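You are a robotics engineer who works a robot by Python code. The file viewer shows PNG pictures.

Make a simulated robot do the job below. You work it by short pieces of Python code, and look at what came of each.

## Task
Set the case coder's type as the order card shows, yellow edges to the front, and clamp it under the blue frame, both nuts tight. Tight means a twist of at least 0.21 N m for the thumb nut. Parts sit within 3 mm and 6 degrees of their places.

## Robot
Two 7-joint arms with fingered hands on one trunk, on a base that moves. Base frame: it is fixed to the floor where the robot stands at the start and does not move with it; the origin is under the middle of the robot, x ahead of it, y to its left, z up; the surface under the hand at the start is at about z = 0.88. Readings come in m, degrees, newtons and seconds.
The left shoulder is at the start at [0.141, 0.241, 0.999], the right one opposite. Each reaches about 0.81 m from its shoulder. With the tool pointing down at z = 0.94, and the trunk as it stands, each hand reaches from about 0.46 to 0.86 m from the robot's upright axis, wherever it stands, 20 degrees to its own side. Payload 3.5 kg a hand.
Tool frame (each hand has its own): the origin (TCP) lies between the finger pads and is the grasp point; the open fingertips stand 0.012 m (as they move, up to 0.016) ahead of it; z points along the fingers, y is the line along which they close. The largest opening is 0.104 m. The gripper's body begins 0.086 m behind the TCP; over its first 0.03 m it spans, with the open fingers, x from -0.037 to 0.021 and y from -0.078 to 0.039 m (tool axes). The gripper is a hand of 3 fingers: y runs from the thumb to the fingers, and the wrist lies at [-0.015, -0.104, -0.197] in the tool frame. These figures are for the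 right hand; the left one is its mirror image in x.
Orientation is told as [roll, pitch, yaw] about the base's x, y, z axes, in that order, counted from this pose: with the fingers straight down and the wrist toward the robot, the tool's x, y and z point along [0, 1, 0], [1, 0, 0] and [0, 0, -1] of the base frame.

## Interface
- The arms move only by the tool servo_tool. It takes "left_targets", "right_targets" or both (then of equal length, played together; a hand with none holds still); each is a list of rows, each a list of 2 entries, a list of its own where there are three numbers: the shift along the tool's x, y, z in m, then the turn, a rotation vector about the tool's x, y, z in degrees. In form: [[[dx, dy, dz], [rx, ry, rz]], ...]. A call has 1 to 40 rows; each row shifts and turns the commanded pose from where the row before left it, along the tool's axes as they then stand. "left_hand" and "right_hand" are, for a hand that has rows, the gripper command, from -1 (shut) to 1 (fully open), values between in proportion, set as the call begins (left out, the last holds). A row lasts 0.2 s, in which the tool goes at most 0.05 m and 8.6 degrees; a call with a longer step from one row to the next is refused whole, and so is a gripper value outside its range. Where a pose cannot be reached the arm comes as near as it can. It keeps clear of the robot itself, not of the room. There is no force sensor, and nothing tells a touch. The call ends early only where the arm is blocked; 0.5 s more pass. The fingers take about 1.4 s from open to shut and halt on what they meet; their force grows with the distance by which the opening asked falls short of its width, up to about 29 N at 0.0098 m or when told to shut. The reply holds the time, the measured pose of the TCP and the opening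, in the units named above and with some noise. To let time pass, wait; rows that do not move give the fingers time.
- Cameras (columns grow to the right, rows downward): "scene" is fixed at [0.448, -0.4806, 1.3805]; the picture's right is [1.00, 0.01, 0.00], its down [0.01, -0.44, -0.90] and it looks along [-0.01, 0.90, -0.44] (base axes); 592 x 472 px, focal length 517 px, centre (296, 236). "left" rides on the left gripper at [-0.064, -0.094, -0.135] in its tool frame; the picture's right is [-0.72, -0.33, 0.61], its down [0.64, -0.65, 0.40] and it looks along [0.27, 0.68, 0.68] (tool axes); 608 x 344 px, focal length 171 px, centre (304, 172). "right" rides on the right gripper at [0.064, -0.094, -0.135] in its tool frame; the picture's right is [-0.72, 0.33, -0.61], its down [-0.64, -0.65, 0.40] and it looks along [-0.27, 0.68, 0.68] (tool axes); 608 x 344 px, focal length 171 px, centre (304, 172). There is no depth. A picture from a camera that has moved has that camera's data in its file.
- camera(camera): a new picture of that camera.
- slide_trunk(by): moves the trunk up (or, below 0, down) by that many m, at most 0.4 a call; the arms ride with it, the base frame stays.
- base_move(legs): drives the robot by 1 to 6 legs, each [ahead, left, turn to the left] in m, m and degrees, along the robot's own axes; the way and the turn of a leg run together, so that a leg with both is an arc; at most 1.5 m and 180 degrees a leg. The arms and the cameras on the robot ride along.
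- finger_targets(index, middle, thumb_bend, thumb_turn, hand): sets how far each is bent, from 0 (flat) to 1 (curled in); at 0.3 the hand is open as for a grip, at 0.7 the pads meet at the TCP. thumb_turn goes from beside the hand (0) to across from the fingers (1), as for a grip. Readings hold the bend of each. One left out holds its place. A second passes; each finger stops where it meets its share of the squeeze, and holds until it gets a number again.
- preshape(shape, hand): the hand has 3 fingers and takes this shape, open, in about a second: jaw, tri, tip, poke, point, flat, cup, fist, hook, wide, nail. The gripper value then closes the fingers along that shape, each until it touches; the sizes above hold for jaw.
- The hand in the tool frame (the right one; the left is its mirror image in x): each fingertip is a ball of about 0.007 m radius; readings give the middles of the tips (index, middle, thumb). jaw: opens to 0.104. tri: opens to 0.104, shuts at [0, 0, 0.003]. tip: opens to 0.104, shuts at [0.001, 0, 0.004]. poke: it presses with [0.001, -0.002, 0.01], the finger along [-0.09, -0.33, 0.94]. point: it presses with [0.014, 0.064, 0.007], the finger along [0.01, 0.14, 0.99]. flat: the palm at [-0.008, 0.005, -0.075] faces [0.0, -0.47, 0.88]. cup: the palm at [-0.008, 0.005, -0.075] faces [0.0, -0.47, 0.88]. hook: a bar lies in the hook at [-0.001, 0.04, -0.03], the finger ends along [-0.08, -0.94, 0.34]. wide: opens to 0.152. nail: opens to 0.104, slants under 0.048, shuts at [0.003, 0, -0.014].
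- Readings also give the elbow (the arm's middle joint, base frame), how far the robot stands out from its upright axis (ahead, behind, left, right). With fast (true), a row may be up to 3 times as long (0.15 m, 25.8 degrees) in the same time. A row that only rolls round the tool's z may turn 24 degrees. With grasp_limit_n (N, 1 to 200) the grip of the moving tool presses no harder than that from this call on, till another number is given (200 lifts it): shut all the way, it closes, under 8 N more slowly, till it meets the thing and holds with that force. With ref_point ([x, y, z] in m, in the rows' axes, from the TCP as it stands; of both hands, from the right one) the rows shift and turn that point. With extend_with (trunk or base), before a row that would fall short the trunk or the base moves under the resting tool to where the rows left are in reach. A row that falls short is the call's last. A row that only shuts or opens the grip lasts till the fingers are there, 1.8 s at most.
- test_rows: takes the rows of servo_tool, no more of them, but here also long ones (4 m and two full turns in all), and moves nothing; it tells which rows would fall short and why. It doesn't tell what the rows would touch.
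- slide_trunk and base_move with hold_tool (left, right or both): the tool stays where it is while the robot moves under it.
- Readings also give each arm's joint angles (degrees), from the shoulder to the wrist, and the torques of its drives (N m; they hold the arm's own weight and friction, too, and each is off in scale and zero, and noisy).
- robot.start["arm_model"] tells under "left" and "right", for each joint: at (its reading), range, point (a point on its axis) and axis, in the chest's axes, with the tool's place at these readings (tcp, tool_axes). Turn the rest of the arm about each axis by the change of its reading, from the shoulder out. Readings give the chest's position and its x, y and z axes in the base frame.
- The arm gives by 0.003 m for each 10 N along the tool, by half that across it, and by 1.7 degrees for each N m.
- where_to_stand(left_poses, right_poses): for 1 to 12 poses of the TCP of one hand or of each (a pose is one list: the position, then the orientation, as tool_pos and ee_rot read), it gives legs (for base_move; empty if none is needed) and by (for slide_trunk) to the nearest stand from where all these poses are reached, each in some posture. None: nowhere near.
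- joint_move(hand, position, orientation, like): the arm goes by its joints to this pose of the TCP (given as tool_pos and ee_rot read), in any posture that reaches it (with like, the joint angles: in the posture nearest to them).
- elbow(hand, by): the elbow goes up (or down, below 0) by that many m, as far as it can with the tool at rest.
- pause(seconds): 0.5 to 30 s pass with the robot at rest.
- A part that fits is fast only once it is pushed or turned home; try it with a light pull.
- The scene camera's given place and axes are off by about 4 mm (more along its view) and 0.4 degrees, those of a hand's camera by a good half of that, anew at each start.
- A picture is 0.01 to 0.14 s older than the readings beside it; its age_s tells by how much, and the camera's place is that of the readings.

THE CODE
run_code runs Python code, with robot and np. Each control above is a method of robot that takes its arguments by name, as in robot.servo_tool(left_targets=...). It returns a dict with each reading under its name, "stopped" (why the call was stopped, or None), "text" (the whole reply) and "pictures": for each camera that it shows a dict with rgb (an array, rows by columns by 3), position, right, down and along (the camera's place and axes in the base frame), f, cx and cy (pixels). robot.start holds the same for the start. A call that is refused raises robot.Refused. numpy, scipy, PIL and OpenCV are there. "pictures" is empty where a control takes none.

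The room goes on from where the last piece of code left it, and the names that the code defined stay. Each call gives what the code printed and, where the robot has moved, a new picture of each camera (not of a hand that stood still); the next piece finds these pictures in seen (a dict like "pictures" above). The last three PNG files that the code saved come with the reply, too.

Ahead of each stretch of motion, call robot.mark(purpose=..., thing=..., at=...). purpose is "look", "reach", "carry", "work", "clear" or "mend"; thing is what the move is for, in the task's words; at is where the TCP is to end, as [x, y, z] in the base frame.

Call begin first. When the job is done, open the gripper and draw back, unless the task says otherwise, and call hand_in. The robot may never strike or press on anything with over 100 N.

Request:
begin()

```text
The code runs in /workdir/runs/start0.
clock: 0.0
left_tool_pos: [0.3272, 0.386, 1.1654]
left_ee_rot: [0.0, 0.0, 0.0]
left_width: 0.1032
left_shape: jaw
left_bend: [0.3, 0.3, 0.3, 0.97]
left_fingertips: [[-0.0053, 0.0584, 0.0028], [0.011, 0.0587, 0.0036], [0.0003, -0.0587, 0.0025]]
left_joint angles: [44.0, 113.7, 43.0, 103.1, 120.9, -110.3, 30.4]
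left_joint torques: [1.51, 8.45, 2.27, -2.67, -0.26, 0.45, 0.03]
left_elbow: [0.104, 0.5097, 1.1351]
right_tool_pos: [0.4916, 0.054, 1.223]
right_ee_rot: [-0.1, 0.0, 0.0]
right_width: 0.1036
right_shape: jaw
right_bend: [0.3, 0.3, 0.3, 0.97]
right_fingertips: [[0.0053, 0.0578, 0.0025], [-0.0109, 0.059, 0.0038], [0.0, -0.0593, 0.0022]]
right_joint angles: [159.4, -12.4, -62.9, 41.3, 79.6, -115.2, 54.3]
right_joint torques: [9.21, 6.18, 2.57, -0.86, -0.41, 0.45, 0.03]
right_elbow: [0.32, -0.1503, 1.228]
trunk travel left (down, up): [-0.1, 0.654]
robot x, y, heading: [0.0012, 0.0031, -0.0]
stands out: [0.568, 0.24, 0.582, 0.303]
chest position: [0.1231, -0.0003, 1.0065]
chest axes: [[0.9405, 0.0, -0.3397], [0.0, 1.0, 0.0], [0.3397, 0.0, 0.9405]]
at 0 s; pictures: scene, right, left
```

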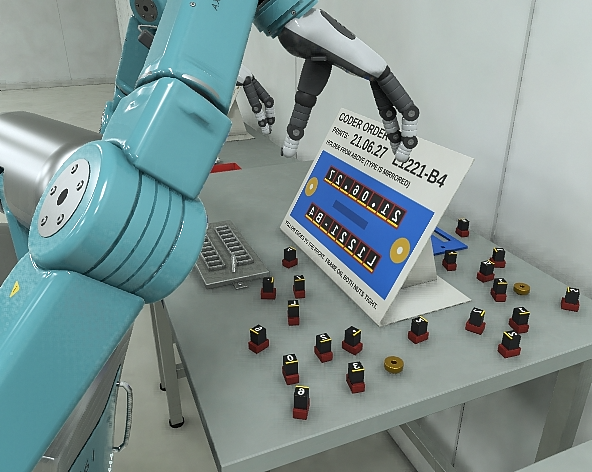

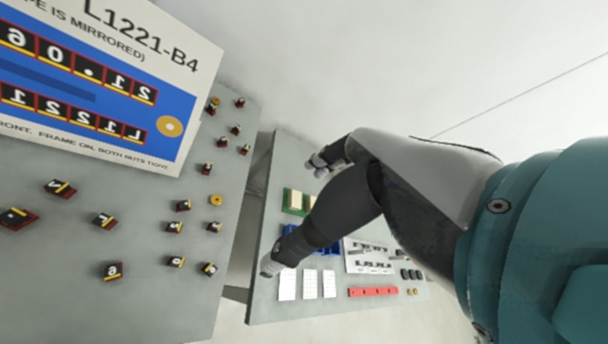

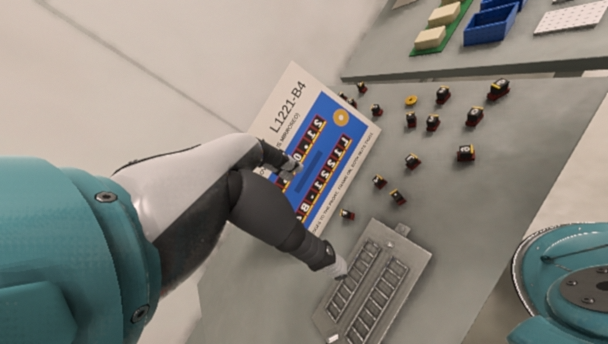

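```python
import cv2, json, os
from PIL import Image
print(os.getcwd())
st=robot.start
print(st.keys())
print(st['arm_model'])
for k,p in st['pictures'].items():
    print(k,{a:(b if a!='rgb' else b.shape) for a,b in p.items()})
def crop(p,box,s,name):
    im=p['rgb'] if isinstance(p,dict) else p
    x0,y0,x1,y1=box
    c=cv2.resize(im[y0:y1,x0:x1],None,fx=s,fy=s,interpolation=cv2.INTER_CUBIC)
    Image.fromarray(c).save(name)
P0=st['pictures']
crop(P0['scene'],(180,90,592,440),3,'a.png')
crop(P0['right'],(0,0,304,344),4,'b.png')
crop(P0['left'],(250,40,560,344),4,'c.png')
```

```text
/workdir/runs/start0
dict_keys(['stopped', 'text', 'clock', 'left_tool_pos', 'left_ee_rot', 'left_width', 'left_shape', 'left_bend', 'left_fingertips', 'left_joint angles', 'left_joint torques', 'left_elbow', 'right_tool_pos', 'right_ee_rot', 'right_width', 'right_shape', 'right_bend', 'right_fingertips', 'right_joint angles', 'right_joint torques', 'right_elbow', 'trunk travel left (down, up)', 'robot x, y, heading', 'stands out', 'chest position', 'chest axes', 'pictures', 'arm_model'])
{'left': {'at': [44.02, 113.65, 43.01, 103.09, 120.94, -110.27, 30.36], 'range': [[-66.0, 170.0], [-23.0, 147.0], [-147.0, 147.0], [2.0, 144.0], [-164.0, 164.0], [-115.0, 115.0], [-172.0, 172.0]], 'point': [[0.02, 0.1735, 0.0], [0.02, 0.2405, 0.0], [-0.0052, 0.3234, 0.0261], [-0.0615, 0.5089, 0.1145], [-0.0551, 0.4906, 0.2061], [-0.0262, 0.4008, 0.3703], [0.0198, 0.4008, 0.3402]], 'axis': [[0.0, -1.0, 0.0], [0.7191, 0.0, 0.6949], [0.2788, -0.916, -0.2885], [0.956, 0.2934, -0.0076], [-0.1523, 0.474, -0.8673], [-0.2764, -0.8629, -0.423], [-0.8373, 0.0002, 0.5467]], 'slides': [False, False, False, False, False, False, False], 'tcp': [0.139, 0.3857, 0.2202], 'tool_axes': [[0.0001, 1.0, -0.0002], [0.9405, -0.0001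, 0.3397], [0.3397, -0.0002, -0.9405]]}, 'right': {'at': [159.38, -12.4, -62.93, 41.3, 79.63, -115.17, 54.33], 'range': [[-66.0, 170.0], [-23.0, 147.0], [-147.0, 147.0], [2.0, 144.0], [-164.0, 164.0], [-115.0, 115.0], [-172.0, 172.0]], 'point': [[0.02, -0.1735, 0.0], [0.02, -0.2405, 0.0], [0.0511, -0.2211, 0.0827], [0.1096, -0.1508, 0.2751], [0.1208, -0.1, 0.353], [0.1081, 0.0393, 0.4806], [0.1541, 0.0392, 0.4506]], 'axis': [[0.0, -1.0, 0.0], [0.9359, 0.0, -0.3522], [0.344, 0.2148, 0.9141], [-0.7989, -0.4445, 0.4051], [-0.0671, 0.7353, 0.6744], [0.444, -0.5833, 0.6802], [0.8372, -0.0003, -0.5468]], 'slides': [False, False, False, False, False, False, False], 'tcp': [0.2733, 0.0543, 0.3306], 'tool_axes': [[0.0004, 1.0, 0.0], [0.9406, -0.0004, 0.3396], [0.3396, -0.0001, -0.9406]]}}
scene {'position': array([ 0.448 , -0.4806,  1.3805]), 'right': array([0.9999, 0.0117, 0.    ]), 'down': array([ 0.0051, -0.4384, -0.8988]), 'along': array([-0.0105,  0.8987, -0.4384]), 'f': 517.3, 'cx': 296.0, 'cy': 236.0, 'age_s': 0.049, 'rgb': (472, 592, 3)}
right {'position': array([0.3969, 0.1188, 1.3583]), 'right': array([ 0.325 , -0.7186,  0.6148]), 'down': array([-0.6528, -0.6409, -0.404 ]), 'along': array([ 0.6843, -0.27  , -0.6773]), 'f': 171.1, 'cx': 304.0, 'cy': 172.0, 'age_s': 0.055, 'rgb': (344, 608, 3)}
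left {'position': array([0.2331, 0.3219, 1.3012]), 'right': array([-0.3258, -0.719 , -0.6138]), 'down': array([-0.652 ,  0.641 , -0.4049]), 'along': array([ 0.6847,  0.2683, -0.6777]), 'f': 171.1, 'cx': 304.0, 'cy': 172.0, 'age_s': 0.055, 'rgb': (344, 608, 3)}
at 0 s; pictures: a.png, b.png, c.png
```

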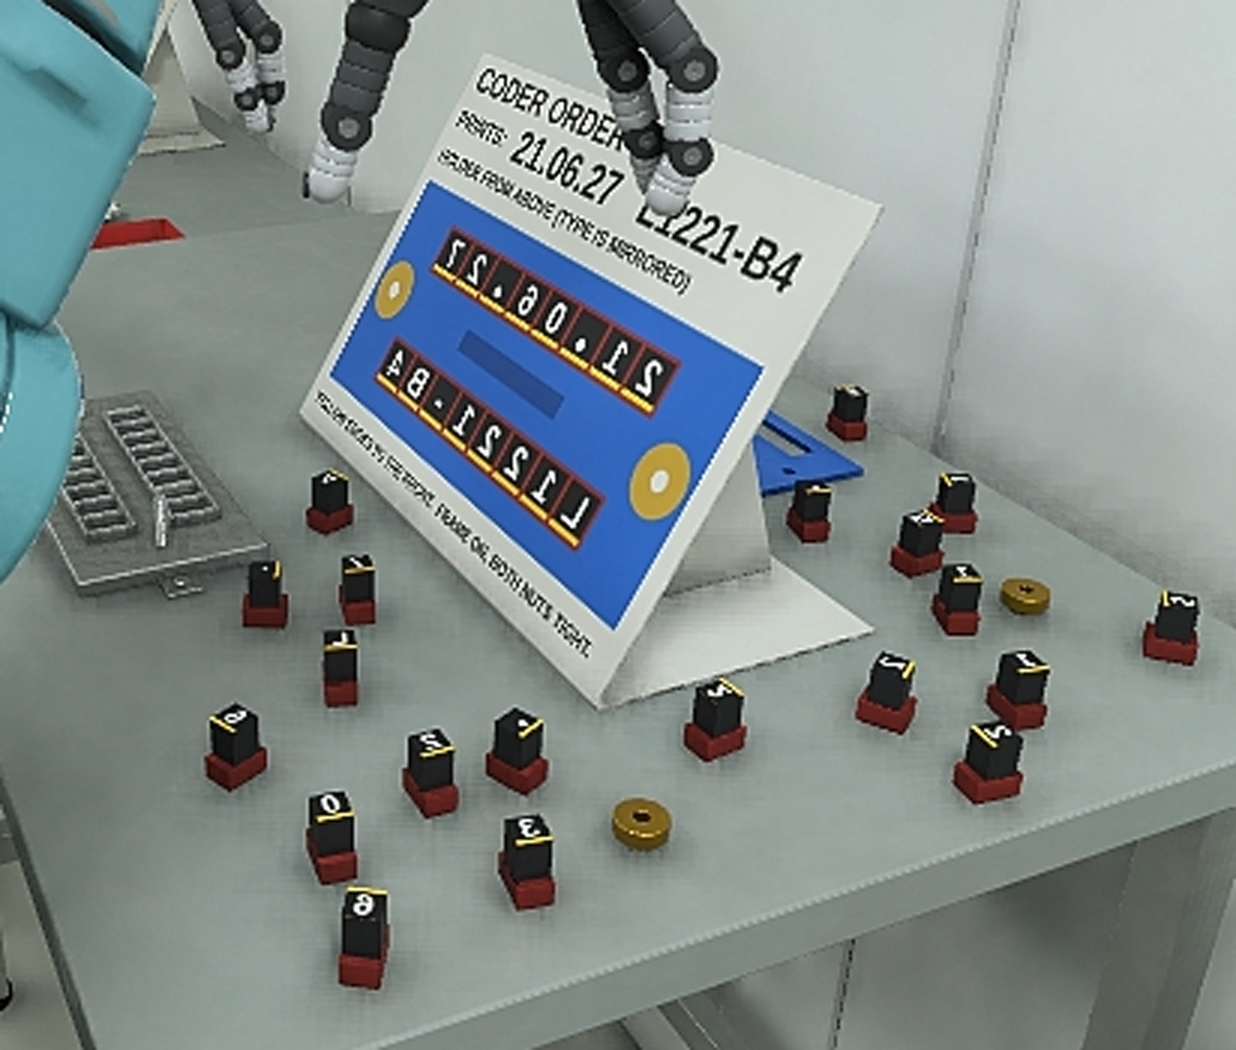

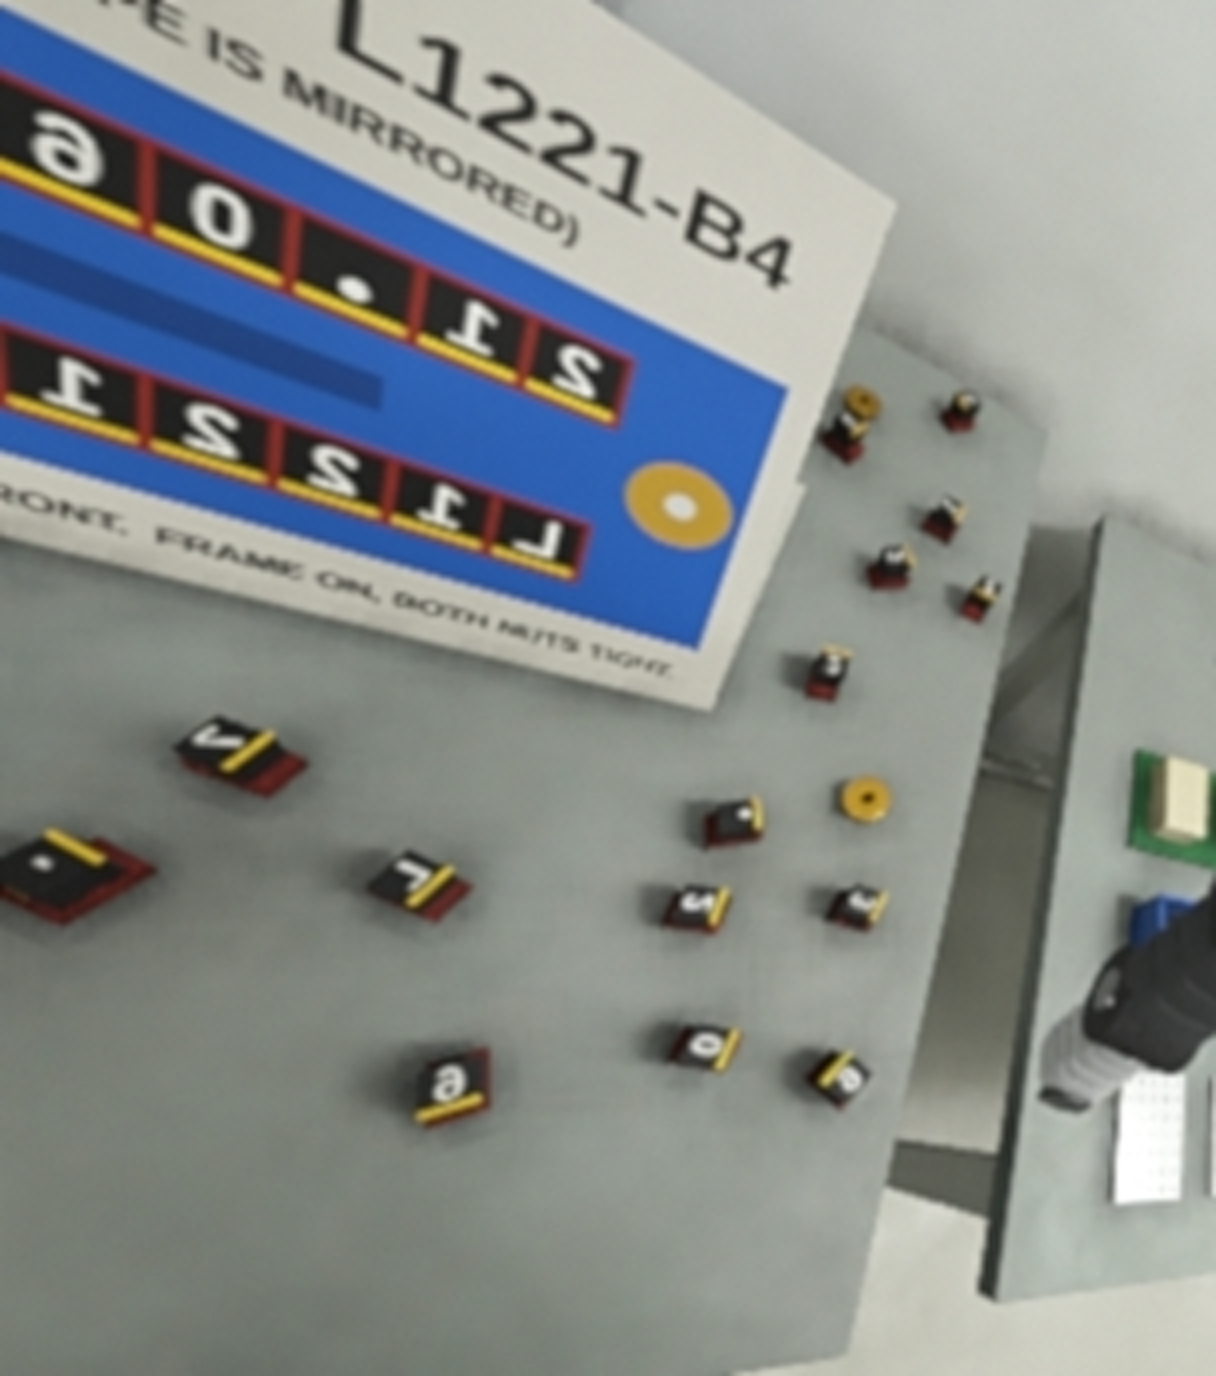

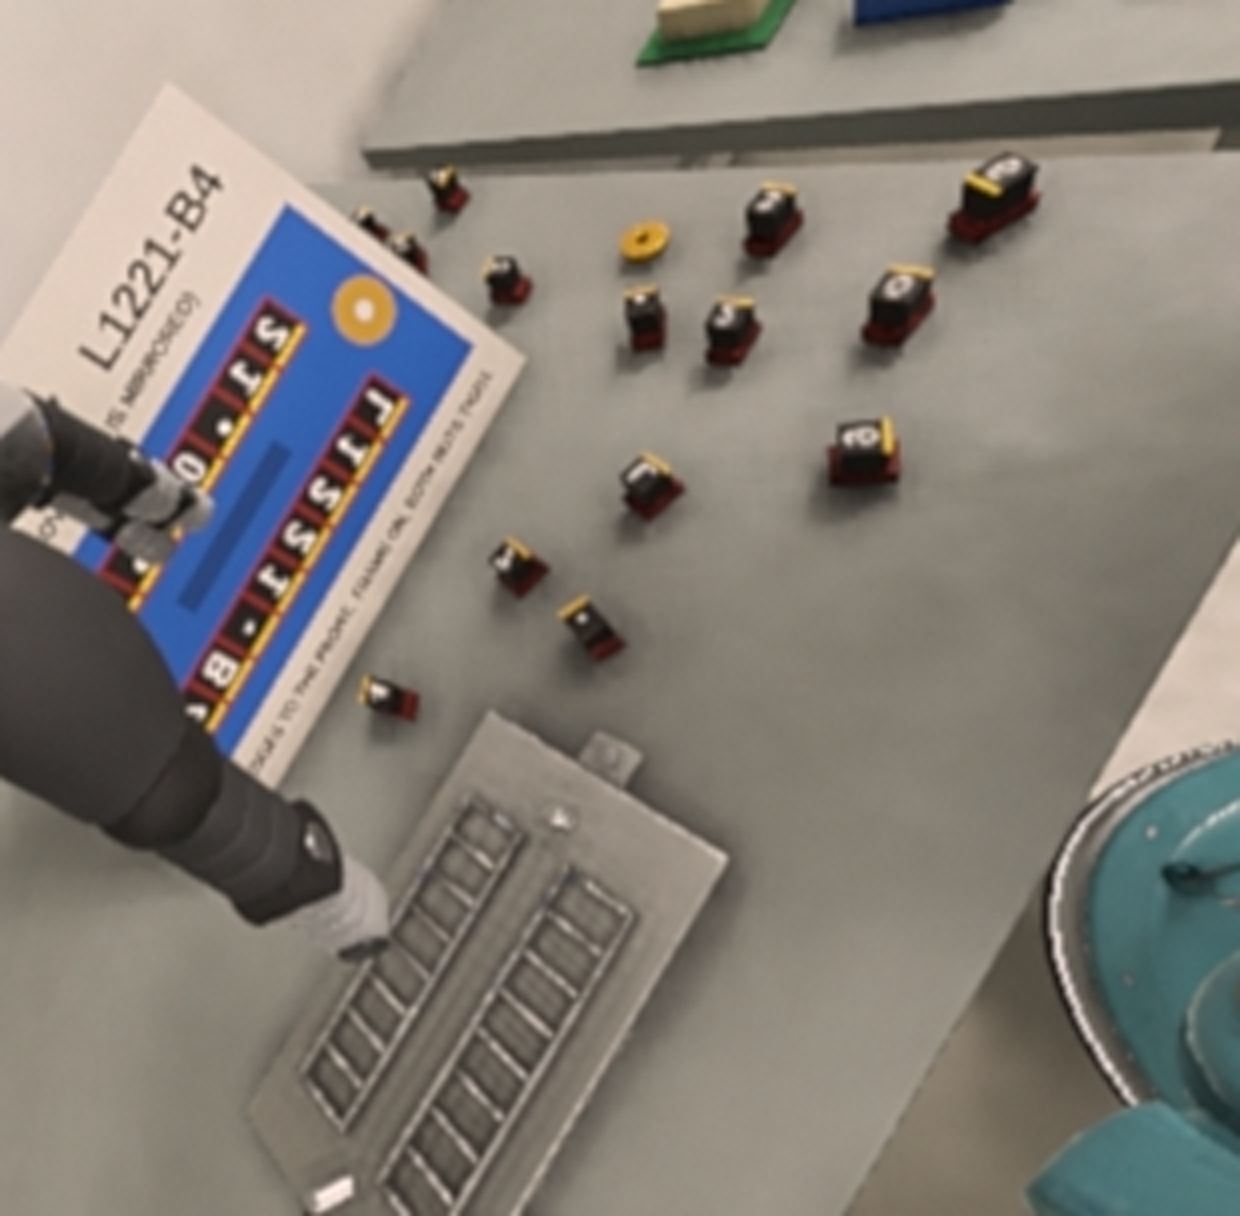

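```python
import time
from scipy.spatial.transform import Rotation as Rot
def grab(cam,n=6):
    ps=[robot.camera(camera=cam)['pictures'][cam] for i in range(n)]
    p=dict(ps[-1])
    p['rgb']=np.clip(np.mean([q['rgb'].astype(float) for q in ps],0)+.5,0,255).astype(np.uint8)
    for k in ['position','right','down','along']:
        p[k]=np.mean([q[k] for q in ps],0)
    p['all']=ps
    return p
def ray(p,u,v):
    d=np.array(p['along'])+(u-p['cx'])/p['f']*np.array(p['right'])+(v-p['cy'])/p['f']*np.array(p['down'])
    return d/np.linalg.norm(d)
def onz(p,u,v,z):
    d=ray(p,u,v); o=np.array(p['position'])
    return o+d*(z-o[2])/d[2]
def proj(p,X):
    X=np.asarray(X,float)-p['position']
    z=X@p['along']
    return np.stack([p['cx']+p['f']*(X@p['right'])/z,p['cy']+p['f']*(X@p['down'])/z],-1)
def tri(obs):
    A=np.zeros((3,3));b=np.zeros(3)
    for p,u,v in obs:
        d=ray(p,u,v);M=np.eye(3)-np.outer(d,d);A+=M;b+=M@p['position']
    X=np.linalg.solve(A,b)
    return X,[np.round(proj(p,X)-[u,v],2) for p,u,v in obs]
S0=grab('scene');R0=grab('right');L0=grab('left')
for q in R0['all']: print(q['position'],q['along'])
print(np.std([q['rgb'].astype(float) for q in R0['all']],0).mean(),np.std([q['rgb'].astype(float) for q in S0['all']],0).mean())
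def topview(p,z,xr,yr,res,name=None,grid=0.05):
    # image up = +x, image left = +y
    xs=np.arange(xr[1],xr[0],-res);ys=np.arange(yr[1],yr[0],-res)
    X,Y=np.meshgrid(xs,ys,indexing='ij')
    uv=proj(p,np.stack([X,Y,np.full_like(X,z)],-1)).astype(np.float32)
    im=cv2.remap(p['rgb'],uv[...,0]-0.5,uv[...,1]-0.5,cv2.INTER_CUBIC)
    if grid:
        for x in np.arange(np.ceil(xr[0]/grid)*grid,xr[1],grid):
            r=int(round((xr[1]-x)/res));cv2.line(im,(0,r),(12,r),(255,0,255),1);cv2.putText(im,'%.3f'%x,(14,r+4),0,0.4,(255,0,255),1)
            for y in np.arange(np.ceil(yr[0]/grid)*grid,yr[1],grid):
                c=int(round((yr[1]-y)/res));cv2.drawMarker(im,(c,r),(0,255,255),0,7,1)
        for y in np.arange(np.ceil(yr[0]/grid)*grid,yr[1],grid):
            c=int(round((yr[1]-y)/res));cv2.putText(im,'%.3f'%y,(c-18,12),0,0.4,(255,0,255),1)
    if name: Image.fromarray(im).save(name)
    return im
topview(S0,0.88,(0.2,1.05),(-0.15,0.8),0.0008,'a.png')
topview(R0,0.88,(0.2,1.05),(-0.15,0.8),0.0008,'b.png')
topview(L0,0.88,(0.2,1.05),(-0.15,0.8),0.0008,'c.png')
```

```text
[0.3969 0.1188 1.3583] [ 0.6843 -0.27   -0.6773]
[0.3969 0.1188 1.3583] [ 0.6843 -0.27   -0.6773]
[0.3969 0.1188 1.3583] [ 0.6843 -0.27   -0.6773]
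[0.3969 0.1188 1.3583] [ 0.6843 -0.27   -0.6773]
[0.3969 0.1188 1.3583] [ 0.6843 -0.27   -0.6773]
[0.3969 0.1188 1.3583] [ 0.6843 -0.27   -0.6773]
5.055313879505808 0.6774898483554989
at 0 s; pictures: a.png, b.png, c.png
```

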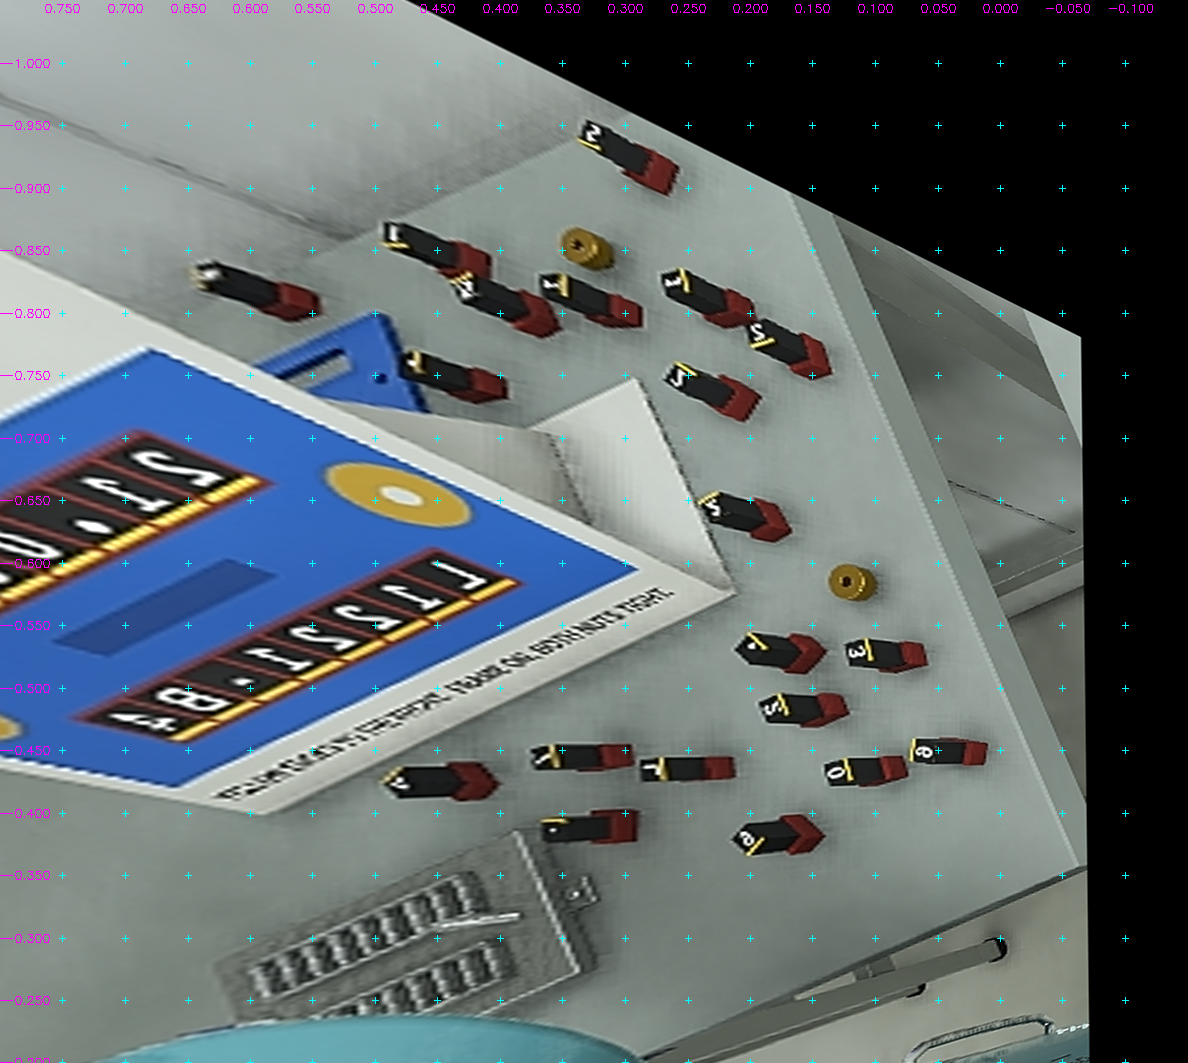

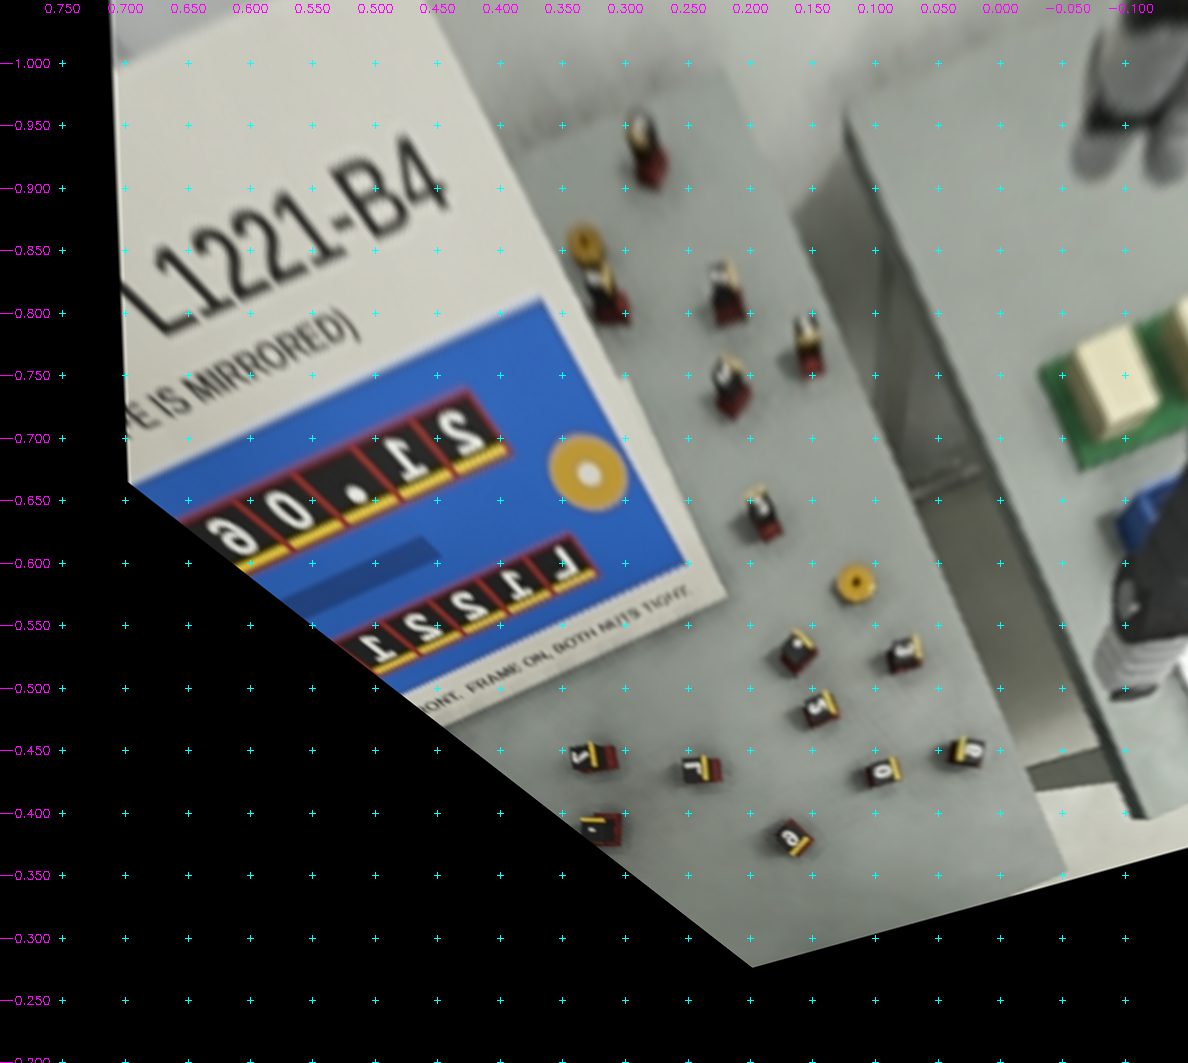

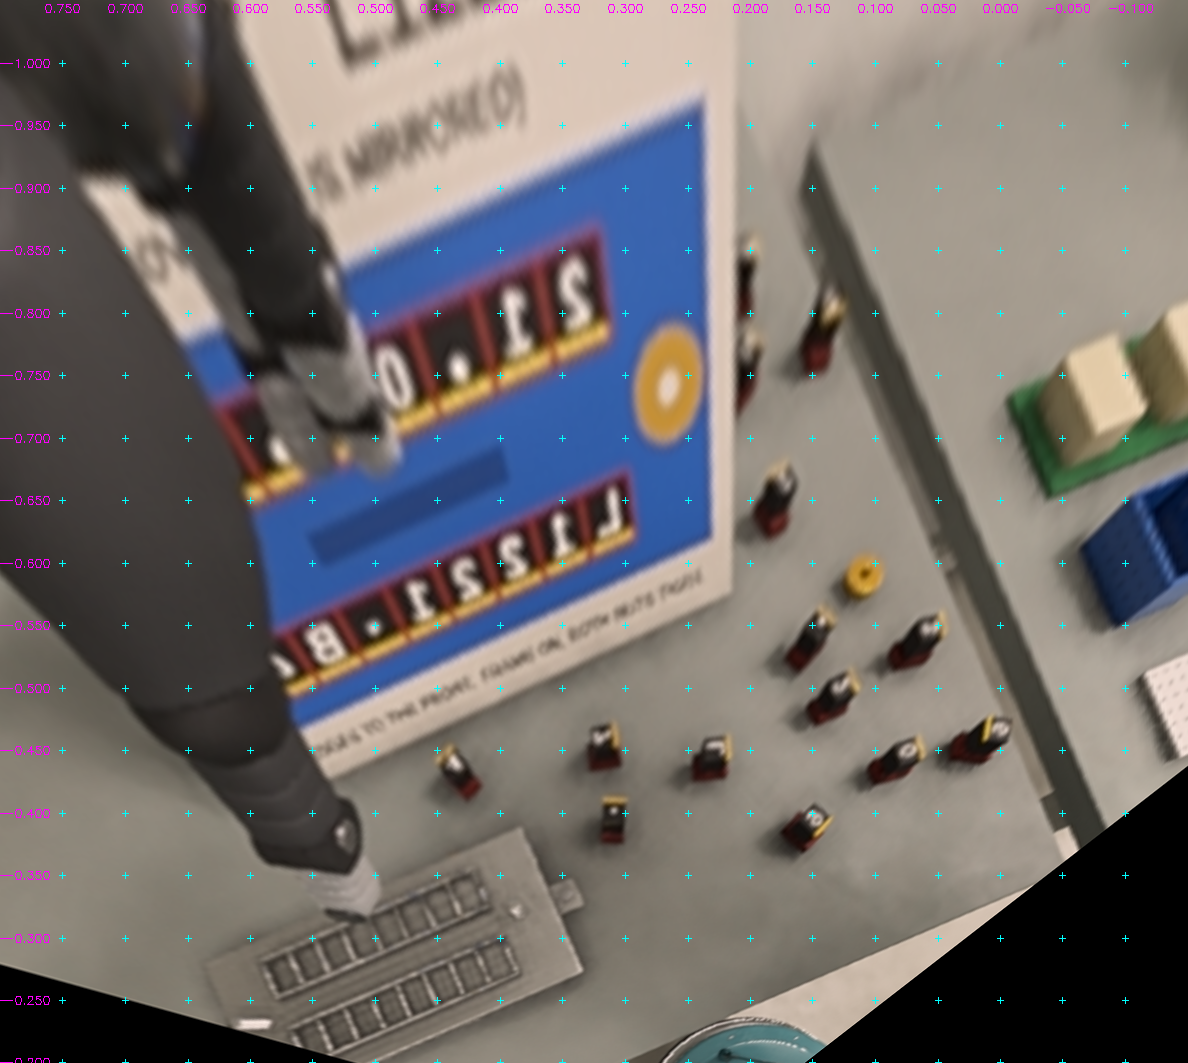

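```python
def cropg(p,box,s,name=None,pts=None,step=10):
    im=p['rgb']
    x0,y0,x1,y1=box
    c=cv2.resize(im[y0:y1,x0:x1],None,fx=s,fy=s,interpolation=cv2.INTER_CUBIC).copy()
    for x in range(int(np.ceil(x0/step)*step),x1,step):
        cv2.line(c,(int((x-x0)*s),0),(int((x-x0)*s),6),(255,0,255),1);cv2.putText(c,str(x),(int((x-x0)*s)-10,18),0,0.35,(255,0,255),1)
    for y in range(int(np.ceil(y0/step)*step),y1,step):
        cv2.line(c,(0,int((y-y0)*s)),(6,int((y-y0)*s)),(255,0,255),1);cv2.putText(c,str(y),(8,int((y-y0)*s)+4),0,0.35,(255,0,255),1)
    if pts is not None:
        for u,v in pts: cv2.drawMarker(c,(int((u-x0)*s),int((v-y0)*s)),(0,255,0),0,9,1)
    if name: Image.fromarray(c).save(name)
    return c
cropg(S0,(240,305,440,425),7,'a.png')
cropg(S0,(400,205,592,365),7,'b.png')
cropg(S0,(185,210,325,335),8,'c.png')
print('card top right',tri([(S0,474,158.3),(R0,224,51),(L0,291.7,60.5)]))
print('card bottom right',tri([(S0,380,326.5),(R0,178.3,177.7),(L0,381.7,130)]))
print('nut',tri([(S0,394,362.3),(R0,217,199.5),(L0,411,99.7)]))
print('0',tri([(S0,290.3,358),(R0,176.5,261.5),(L0,475.5,111.5)]))
print('6',tri([(S0,258,328.5),(R0,112.5,270.5),(L0,465.5,149.5)]))
print('9',tri([(S0,301.5,391.5),(R0,211.5,269.5),(L0,502,82.5)]))
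```

```text
card top right (array([0.70986026, 0.28120843, 1.14403892]), [array([ 0.29, -1.39]), array([0.41, 0.67]), array([0.3, 0.7])])
card bottom right (array([0.57649601, 0.21665693, 0.87746693]), [array([-0.43, -0.53]), array([1.04, 0.1 ]), array([-0.17,  0.52])])
nut (array([0.5822991 , 0.11389619, 0.88879095]), [array([-0.38, -0.5 ]), array([0.77, 0.03]), array([-0.18,  0.56])])
0 (array([0.43188573, 0.09379432, 0.91178136]), [array([-1.03, -0.61]), array([ 1.57, -0.34]), array([-0.68,  0.84])])
6 (array([0.38236201, 0.16316965, 0.91118734]), [array([-0.29, -0.73]), array([ 1.77, -0.01]), array([-0.46,  0.76])])
9 (array([0.44738612, 0.0274574 , 0.91226137]), [array([-1.33, -0.66]), array([ 1.49, -0.05]), array([-1.43,  1.2 ])])
at 0 s; pictures: a.png, b.png, c.png
```

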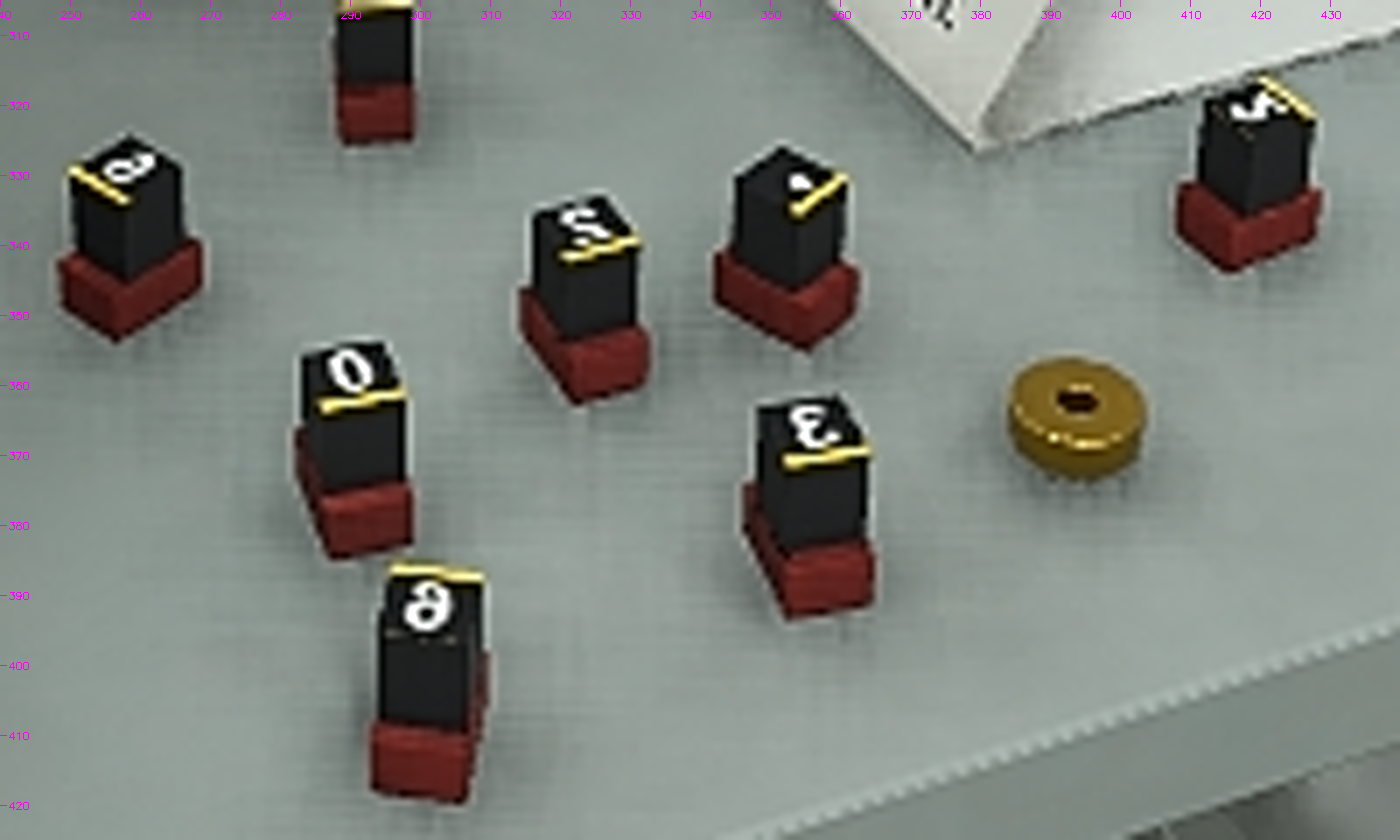

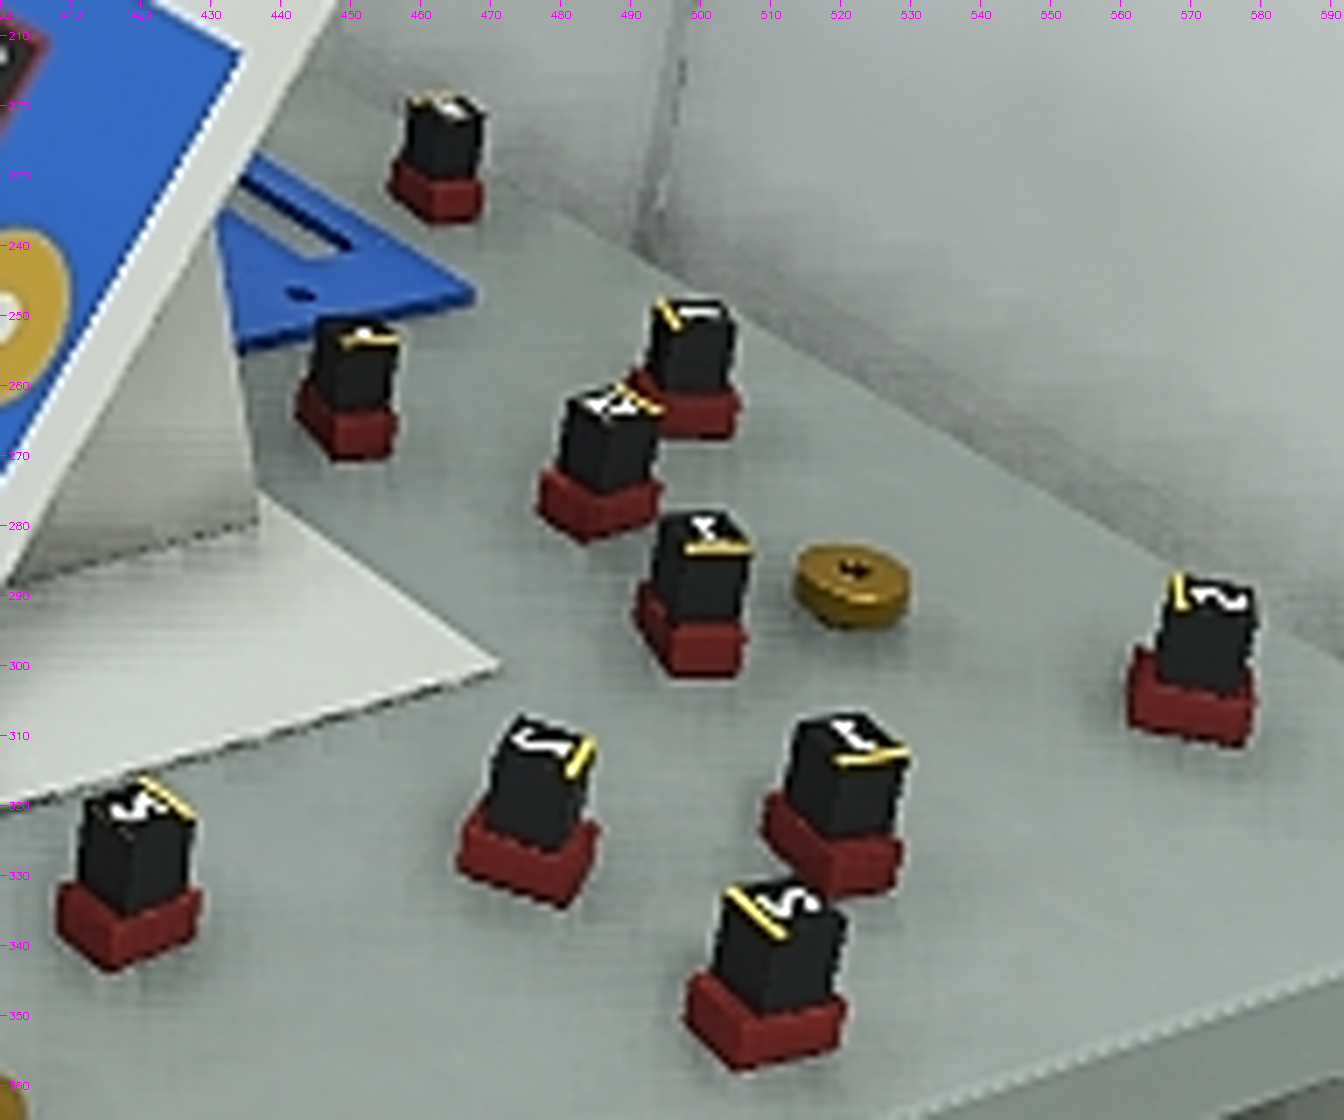

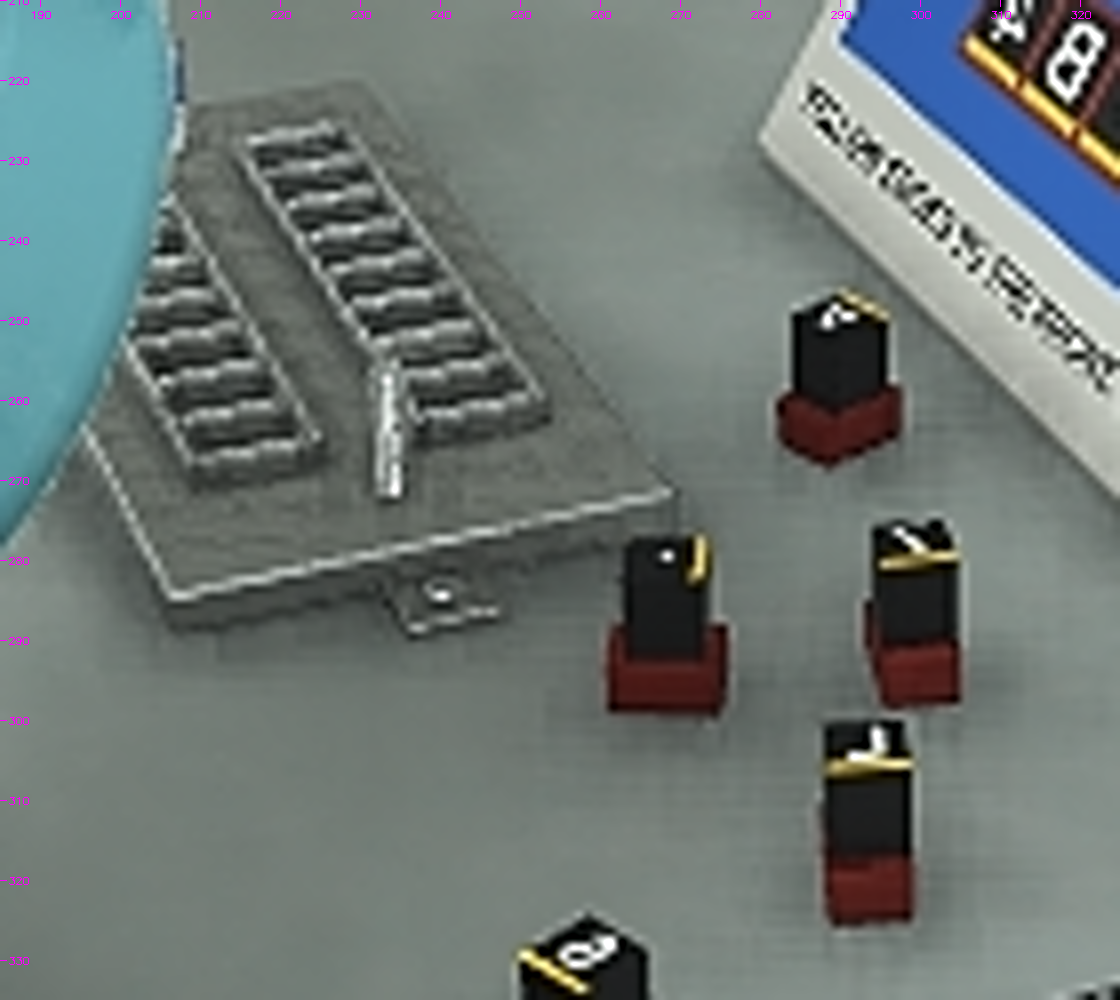

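```python
src='''
import numpy as np, cv2
from scipy.optimize import least_squares
from scipy.spatial.transform import Rotation as Rot
def Rz(a):
    c,s=np.cos(np.radians(a)),np.sin(np.radians(a));return np.array([[c,-s,0],[s,c,0],[0,0,1.]])
BOXF=[([0,2,3,1],[0,0,-1]),([4,5,7,6],[0,0,1]),([0,1,5,4],[0,-1,0]),([2,6,7,3],[0,1,0]),([0,4,6,2],[-1,0,0]),([1,3,7,5],[1,0,0])]
def boxfaces(lo,hi,R,t,campos):
    V=np.array([[ (hi if i&1 else lo)[0],(hi if i&2 else lo)[1],(hi if i&4 else lo)[2]] for i in range(8)])@R.T+t
    out=[]
    for k,(idx,n) in enumerate(BOXF):
        if (R@np.array(n))@(campos-V[idx[0]])>0: out.append((k,V[idx]))
    return out
def polymask(uv,X,Y,soft):
    # convex polygon, soft coverage
    n=len(uv); a=0.5*np.sum(uv[:,0]*np.roll(uv[:,1],-1)-np.roll(uv[:,0],-1)*uv[:,1])
    sg=1 if a>0 else -1
    m=np.ones_like(X)
    for i in range(n):
        p=uv[i];q=uv[(i+1)%n];e=q-p;L=np.hypot(*e)
        if L<1e-9: continue
        d=sg*(e[0]*(Y-p[1])-e[1]*(X-p[0]))/L
        m=np.minimum(m,np.clip(0.5+d/soft,0,1))
    return m
'''
exec(src)
# piece frame: +x from the yellow edge to the back, origin at the middle of the underside
DIM=dict(bl=0.028,bw=0.018,bh=0.012,sl=0.019,sw=0.018,H=0.036,yw=0.003)
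def piece_layers(p,R,t,D,box,ss=3):
    x0,y0,x1,y1=box
    X,Y=np.meshgrid(x0+(np.arange((x1-x0)*ss)+.5)/ss,y0+(np.arange((y1-y0)*ss)+.5)/ss)
    c=np.array(p['position'])
    L={}
    def paint(name,polys):
        m=np.zeros_like(X)
        for V in polys: m+=polymask(proj(p,V),X,Y,1/ss)
        return np.clip(m,0,1)
    fb=boxfaces([-D['bl']/2,-D['bw']/2,0],[D['bl']/2,D['bw']/2,D['bh']],R,t,c)
    fs=boxfaces([-D['sl']/2,-D['sw']/2,D['bh']],[D['sl']/2,D['sw']/2,D['H']],R,t,c)
    fy=boxfaces([-D['sl']/2-0.0003,-D['sw']/2,D['H']-0.0012],[-D['sl']/2+D['yw'],D['sw']/2,D['H']+0.0003],R,t,c)
    red=paint('r',[V for k,V in fb]);blk=paint('k',[V for k,V in fs]);yel=paint('y',[V for k,V in fy])
    g=np.array([[-D['sl']/2+D['yw']+.0005,-0.0055,D['H']],[D['sl']/2-.0015,-0.0055,D['H']],[D['sl']/2-.0015,0.0055,D['H']],[-D['sl']/2+D['yw']+.0005,0.0055,D['H']]])@R.T+t
    gl=paint('g',[g])
    blk=np.maximum(blk,yel)
    red=red*(1-blk); k=np.clip(blk-yel,0,1)
    out=np.stack([red,k,yel,gl],-1)
    return cv2.resize(out,(x1-x0,y1-y0),interpolation=cv2.INTER_AREA)
def piece_box(p,t,R=np.eye(3),m=4):
    V=np.array([[a,b,c] for a in(-.016,.016) for b in(-.011,.011) for c in(0,.037)])@R.T+t
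    uv=proj(p,V);h,w=p['rgb'].shape[:2]
    return (max(0,int(uv[:,0].min()-m)),max(0,int(uv[:,1].min()-m)),min(w,int(uv[:,0].max()+m+1)),min(h,int(uv[:,1].max()+m+1)))
def piece_res(p,R,t,D,box,W,sig,ret=False):
    Ls=piece_layers(p,R,t,D,box)
    if sig>0: Ls=cv2.GaussianBlur(Ls,(0,0),sig)
    x0,y0,x1,y1=box
    I=p['rgb'][y0:y1,x0:x1].astype(float)
    bg=1-Ls[...,:3].sum(-1)
    gx,gy=np.meshgrid(np.linspace(-1,1,x1-x0),np.linspace(-1,1,y1-y0))
    A=np.stack([Ls[...,0],Ls[...,1],Ls[...,2],bg,bg*gx,bg*gy],-1).reshape(-1,6)
    w=W.reshape(-1,1)
    prior=np.array([[110,30,30],[30,30,30],[210,180,70],[140,145,140],[0,0,0],[0,0,0]],float);lam=np.array([.5,.5,2,.1,1,1])
    C=np.linalg.solve((A*w).T@(A*w)+np.diag(lam**2),(A*w).T@(I.reshape(-1,3)*w)+(lam**2)[:,None]*prior)
    M=A@C
    if ret: return M.reshape(I.shape),I,C
    return np.r_[((M-I.reshape(-1,3))*w).ravel(),((C-prior)*lam[:,None]).ravel()]
def piece_W(p,R,t,D,box,sig):
    Ls=piece_layers(p,R,t,D,box)
    near=cv2.dilate((Ls[...,:3].sum(-1)>0.1).astype(np.uint8),np.ones((7,7),np.uint8))
    g=cv2.GaussianBlur(Ls[...,3],(0,0),max(sig,0.5))
    return near*np.clip(1-2.0*g,0,1)
ZT=0.877
init={ # name: top-centre pixel in scene, heading (yellow -> back)
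'4':((290,249),230),'-':((268,279.5),180),'7':((299,277.5),90),'L':((293.3,303.3),90),'6':((258,329),45),'2a':((323.3,337.5),110),
'.a':((353,330.7),135),'0':((290.3,358.3),105),'3':((355.8,366.3),100),'9':((301.5,391.5),-95),'5':((419.5,319.3),215),'2b':((477.5,311.3),160),
'2c':((511.5,334.3),35),'1a':((521,310.5),100),'1b':((500,281),95),'B':((487,262.5),220),'1c':((499,249.5),10),'.b':((450.7,252),95),'x':((463.5,219.8),-70),'2d':((573,289.7),-15)}
PC={}
for n,((u,v),h) in init.items():
    X=onz(S0,u,v,ZT+DIM['H']);PC[n]=np.array([X[0],X[1],h])
def fit_piece(views,q0,D,zt=None,sigs=None,iters=2):
    zt=ZT if zt is None else zt
    q=np.array(q0,float)
    for it in range(iters):
        t=np.array([q[0],q[1],zt]);R=Rz(q[2])
        bs=[piece_box(p,t,R) for p in views];Ws=[piece_W(p,R,t,D,b,p.get('sig',.5)) for p,b in zip(views,bs)]
        f=lambda z:np.concatenate([piece_res(p,Rz(q[2]+z[2]*5),np.array([q[0]+z[0]*1e-3,q[1]+z[1]*1e-3,zt]),D,b,W,p.get('sig',.5)) for p,b,W in zip(views,bs,Ws)])
        r=least_squares(lambda z:f(z-1),np.ones(3),diff_step=0.05,loss='soft_l1',f_scale=20,max_nfev=20)
        z=r.x-1;q=q+np.array([z[0]*1e-3,z[1]*1e-3,z[2]*5])
    return q,np.sqrt(np.mean(r.fun**2))
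S0['sig']=0.3;R0['sig']=0.8;L0['sig']=0.7
t0=time.time()
for n in PC:
    PC[n],e=fit_piece([S0],PC[n],DIM);print(n,np.round(PC[n],4),round(e,1))
print(time.time()-t0)
def fit_dims(items,D,keys):
    # items: (view, q)
    bs=[piece_box(p,np.array([q[0],q[1],ZT]),Rz(q[2])) for p,q in items]
    Ws=[piece_W(p,Rz(q[2]),np.array([q[0],q[1],ZT]),D,b,p['sig']) for (p,q),b in zip(items,bs)]
    def f(z):
        D2=dict(D)
        for k,v in zip(keys,z):D2[k]=v*1e-3
        return np.concatenate([piece_res(p,Rz(q[2]),np.array([q[0],q[1],ZT]),D2,b,W,p['sig']) for (p,q),b,W in zip(items,bs,Ws)])
    r=least_squares(f,[D[k]*1e3 for k in keys],diff_step=0.005,loss='soft_l1',f_scale=20,max_nfev=10)
    D2=dict(D)
    for k,v in zip(keys,r.x):D2[k]=v*1e-3
    return D2
for it in range(2):
    DIM=fit_dims([(S0,PC[n]) for n in ['4','-','7','L','6','2a','.a','0','3','9','5','2b']],DIM,list(DIM));print(DIM)
    for n in PC: PC[n],e=fit_piece([S0],PC[n],DIM,iters=1)
for n in PC: print(n,np.round(PC[n],4))
def glyph(p,q,zt=None,s=6):
    zt=ZT if zt is None else zt
    a=np.arange(0.013,-0.013,-0.001/s);X,Y=np.meshgrid(a,a,indexing='ij')
    P=np.stack([X,Y,np.full_like(X,DIM['H'])],-1)@Rz(q[2]).T+[q[0],q[1],zt]
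    uv=proj(p,P).astype(np.float32)
    return cv2.remap(p['rgb'],uv[...,0]-.5,uv[...,1]-.5,cv2.INTER_CUBIC)
def sheet(ims,labels,cols,name):
    h=max(i.shape[0] for i in ims);w=max(i.shape[1] for i in ims);rows=(len(ims)+cols-1)//cols
    out=np.full((rows*(h+18),cols*(w+4),3),255,np.uint8)
    for k,(i,l) in enumerate(zip(ims,labels)):
        r,c=divmod(k,cols);out[r*(h+18)+18:r*(h+18)+18+i.shape[0],c*(w+4):c*(w+4)+i.shape[1]]=i
        cv2.putText(out,l,(c*(w+4)+2,r*(h+18)+14),0,0.5,(0,0,0),1)
    Image.fromarray(out).save(name)
sheet([glyph(S0,PC[n])[:,::-1] for n in PC],list(PC),7,'a.png')
```

```text
4 [  0.4258   0.4184 237.1259] 15.5
- [  0.3892   0.3032 182.4473] 13.4
7 [ 0.4445  0.3108 96.6612] 20.0
L [ 0.4353  0.2301 92.1725] 16.6
6 [ 0.3837  0.1585 43.1868] 16.7
2a [  0.4816   0.1393 109.4431] 18.8
.a [  0.5256   0.1558 144.8645] 17.1
0 [4.33500e-01 9.12000e-02 1.03502e+02] 21.4
3 [5.23700e-01 7.60000e-02 1.01694e+02] 18.8
9 [ 4.4930e-01  2.7600e-02 -9.6855e+01] 17.0
5 [6.326000e-01 1.841000e-01 2.129506e+02] 18.0
2b [  0.7288   0.2084 160.3519] 18.8
2c [ 0.7629  0.1504 16.9202] 23.1
1a [ 0.8     0.2129 96.8388] 25.0
1b [ 0.7982  0.304  87.2697] 17.9
B [  0.7965   0.3688 214.6039] 21.4
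1c [  0.8356   0.4212 -10.3258] 28.7
.b [ 0.7394  0.4137 94.537 ] 17.9
x [  0.8059   0.5631 -82.9498] 13.6
2d [  0.9105   0.2735 -27.791 ] 15.5
13.53349757194519
{'bl': np.float64(0.026666913669208727), 'bw': np.float64(0.01824459021830255), 'bh': np.float64(0.012834457956998889), 'sl': np.float64(0.016519712356475917), 'sw': np.float64(0.017411531306178726), 'H': np.float64(0.03535621156608553), 'yw': np.float64(0.0011019950698696903)}
{'bl': np.float64(0.026436219503210033), 'bw': np.float64(0.017994640481856308), 'bh': np.float64(0.012720917209870106), 'sl': np.float64(0.01647746124048997), 'sw': np.float64(0.017125660006325375), 'H': np.float64(0.03531177385147151), 'yw': np.float64(0.0012007306149782462)}
4 [  0.4256   0.4196 224.7248]
- [  0.3896   0.3033 179.8315]
7 [ 0.4444  0.3115 99.4404]
L [ 0.4355  0.2303 94.1666]
6 [ 0.3833  0.1587 47.3951]
2a [  0.4816   0.1395 113.1927]
.a [  0.5262   0.1568 136.6936]
0 [4.33600e-01 9.13000e-02 1.06482e+02]
3 [5.237000e-01 7.590000e-02 1.040287e+02]
9 [ 4.49100e-01  2.72000e-02 -9.84992e+01]
5 [6.322000e-01 1.840000e-01 2.110749e+02]
2b [  0.7288   0.2088 164.6232]
2c [ 0.7626  0.1502 17.6835]
1a [  0.8003   0.2134 102.457 ]
1b [ 0.7984  0.3041 91.8904]
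B [  0.7963   0.3691 208.1898]
1c [ 0.836   0.4218 -1.2187]
.b [ 0.7394  0.4135 98.6111]
x [  0.8058   0.5627 -76.118 ]
2d [  0.9109   0.2738 -21.3191]
at 0 s; pictures: a.png
```

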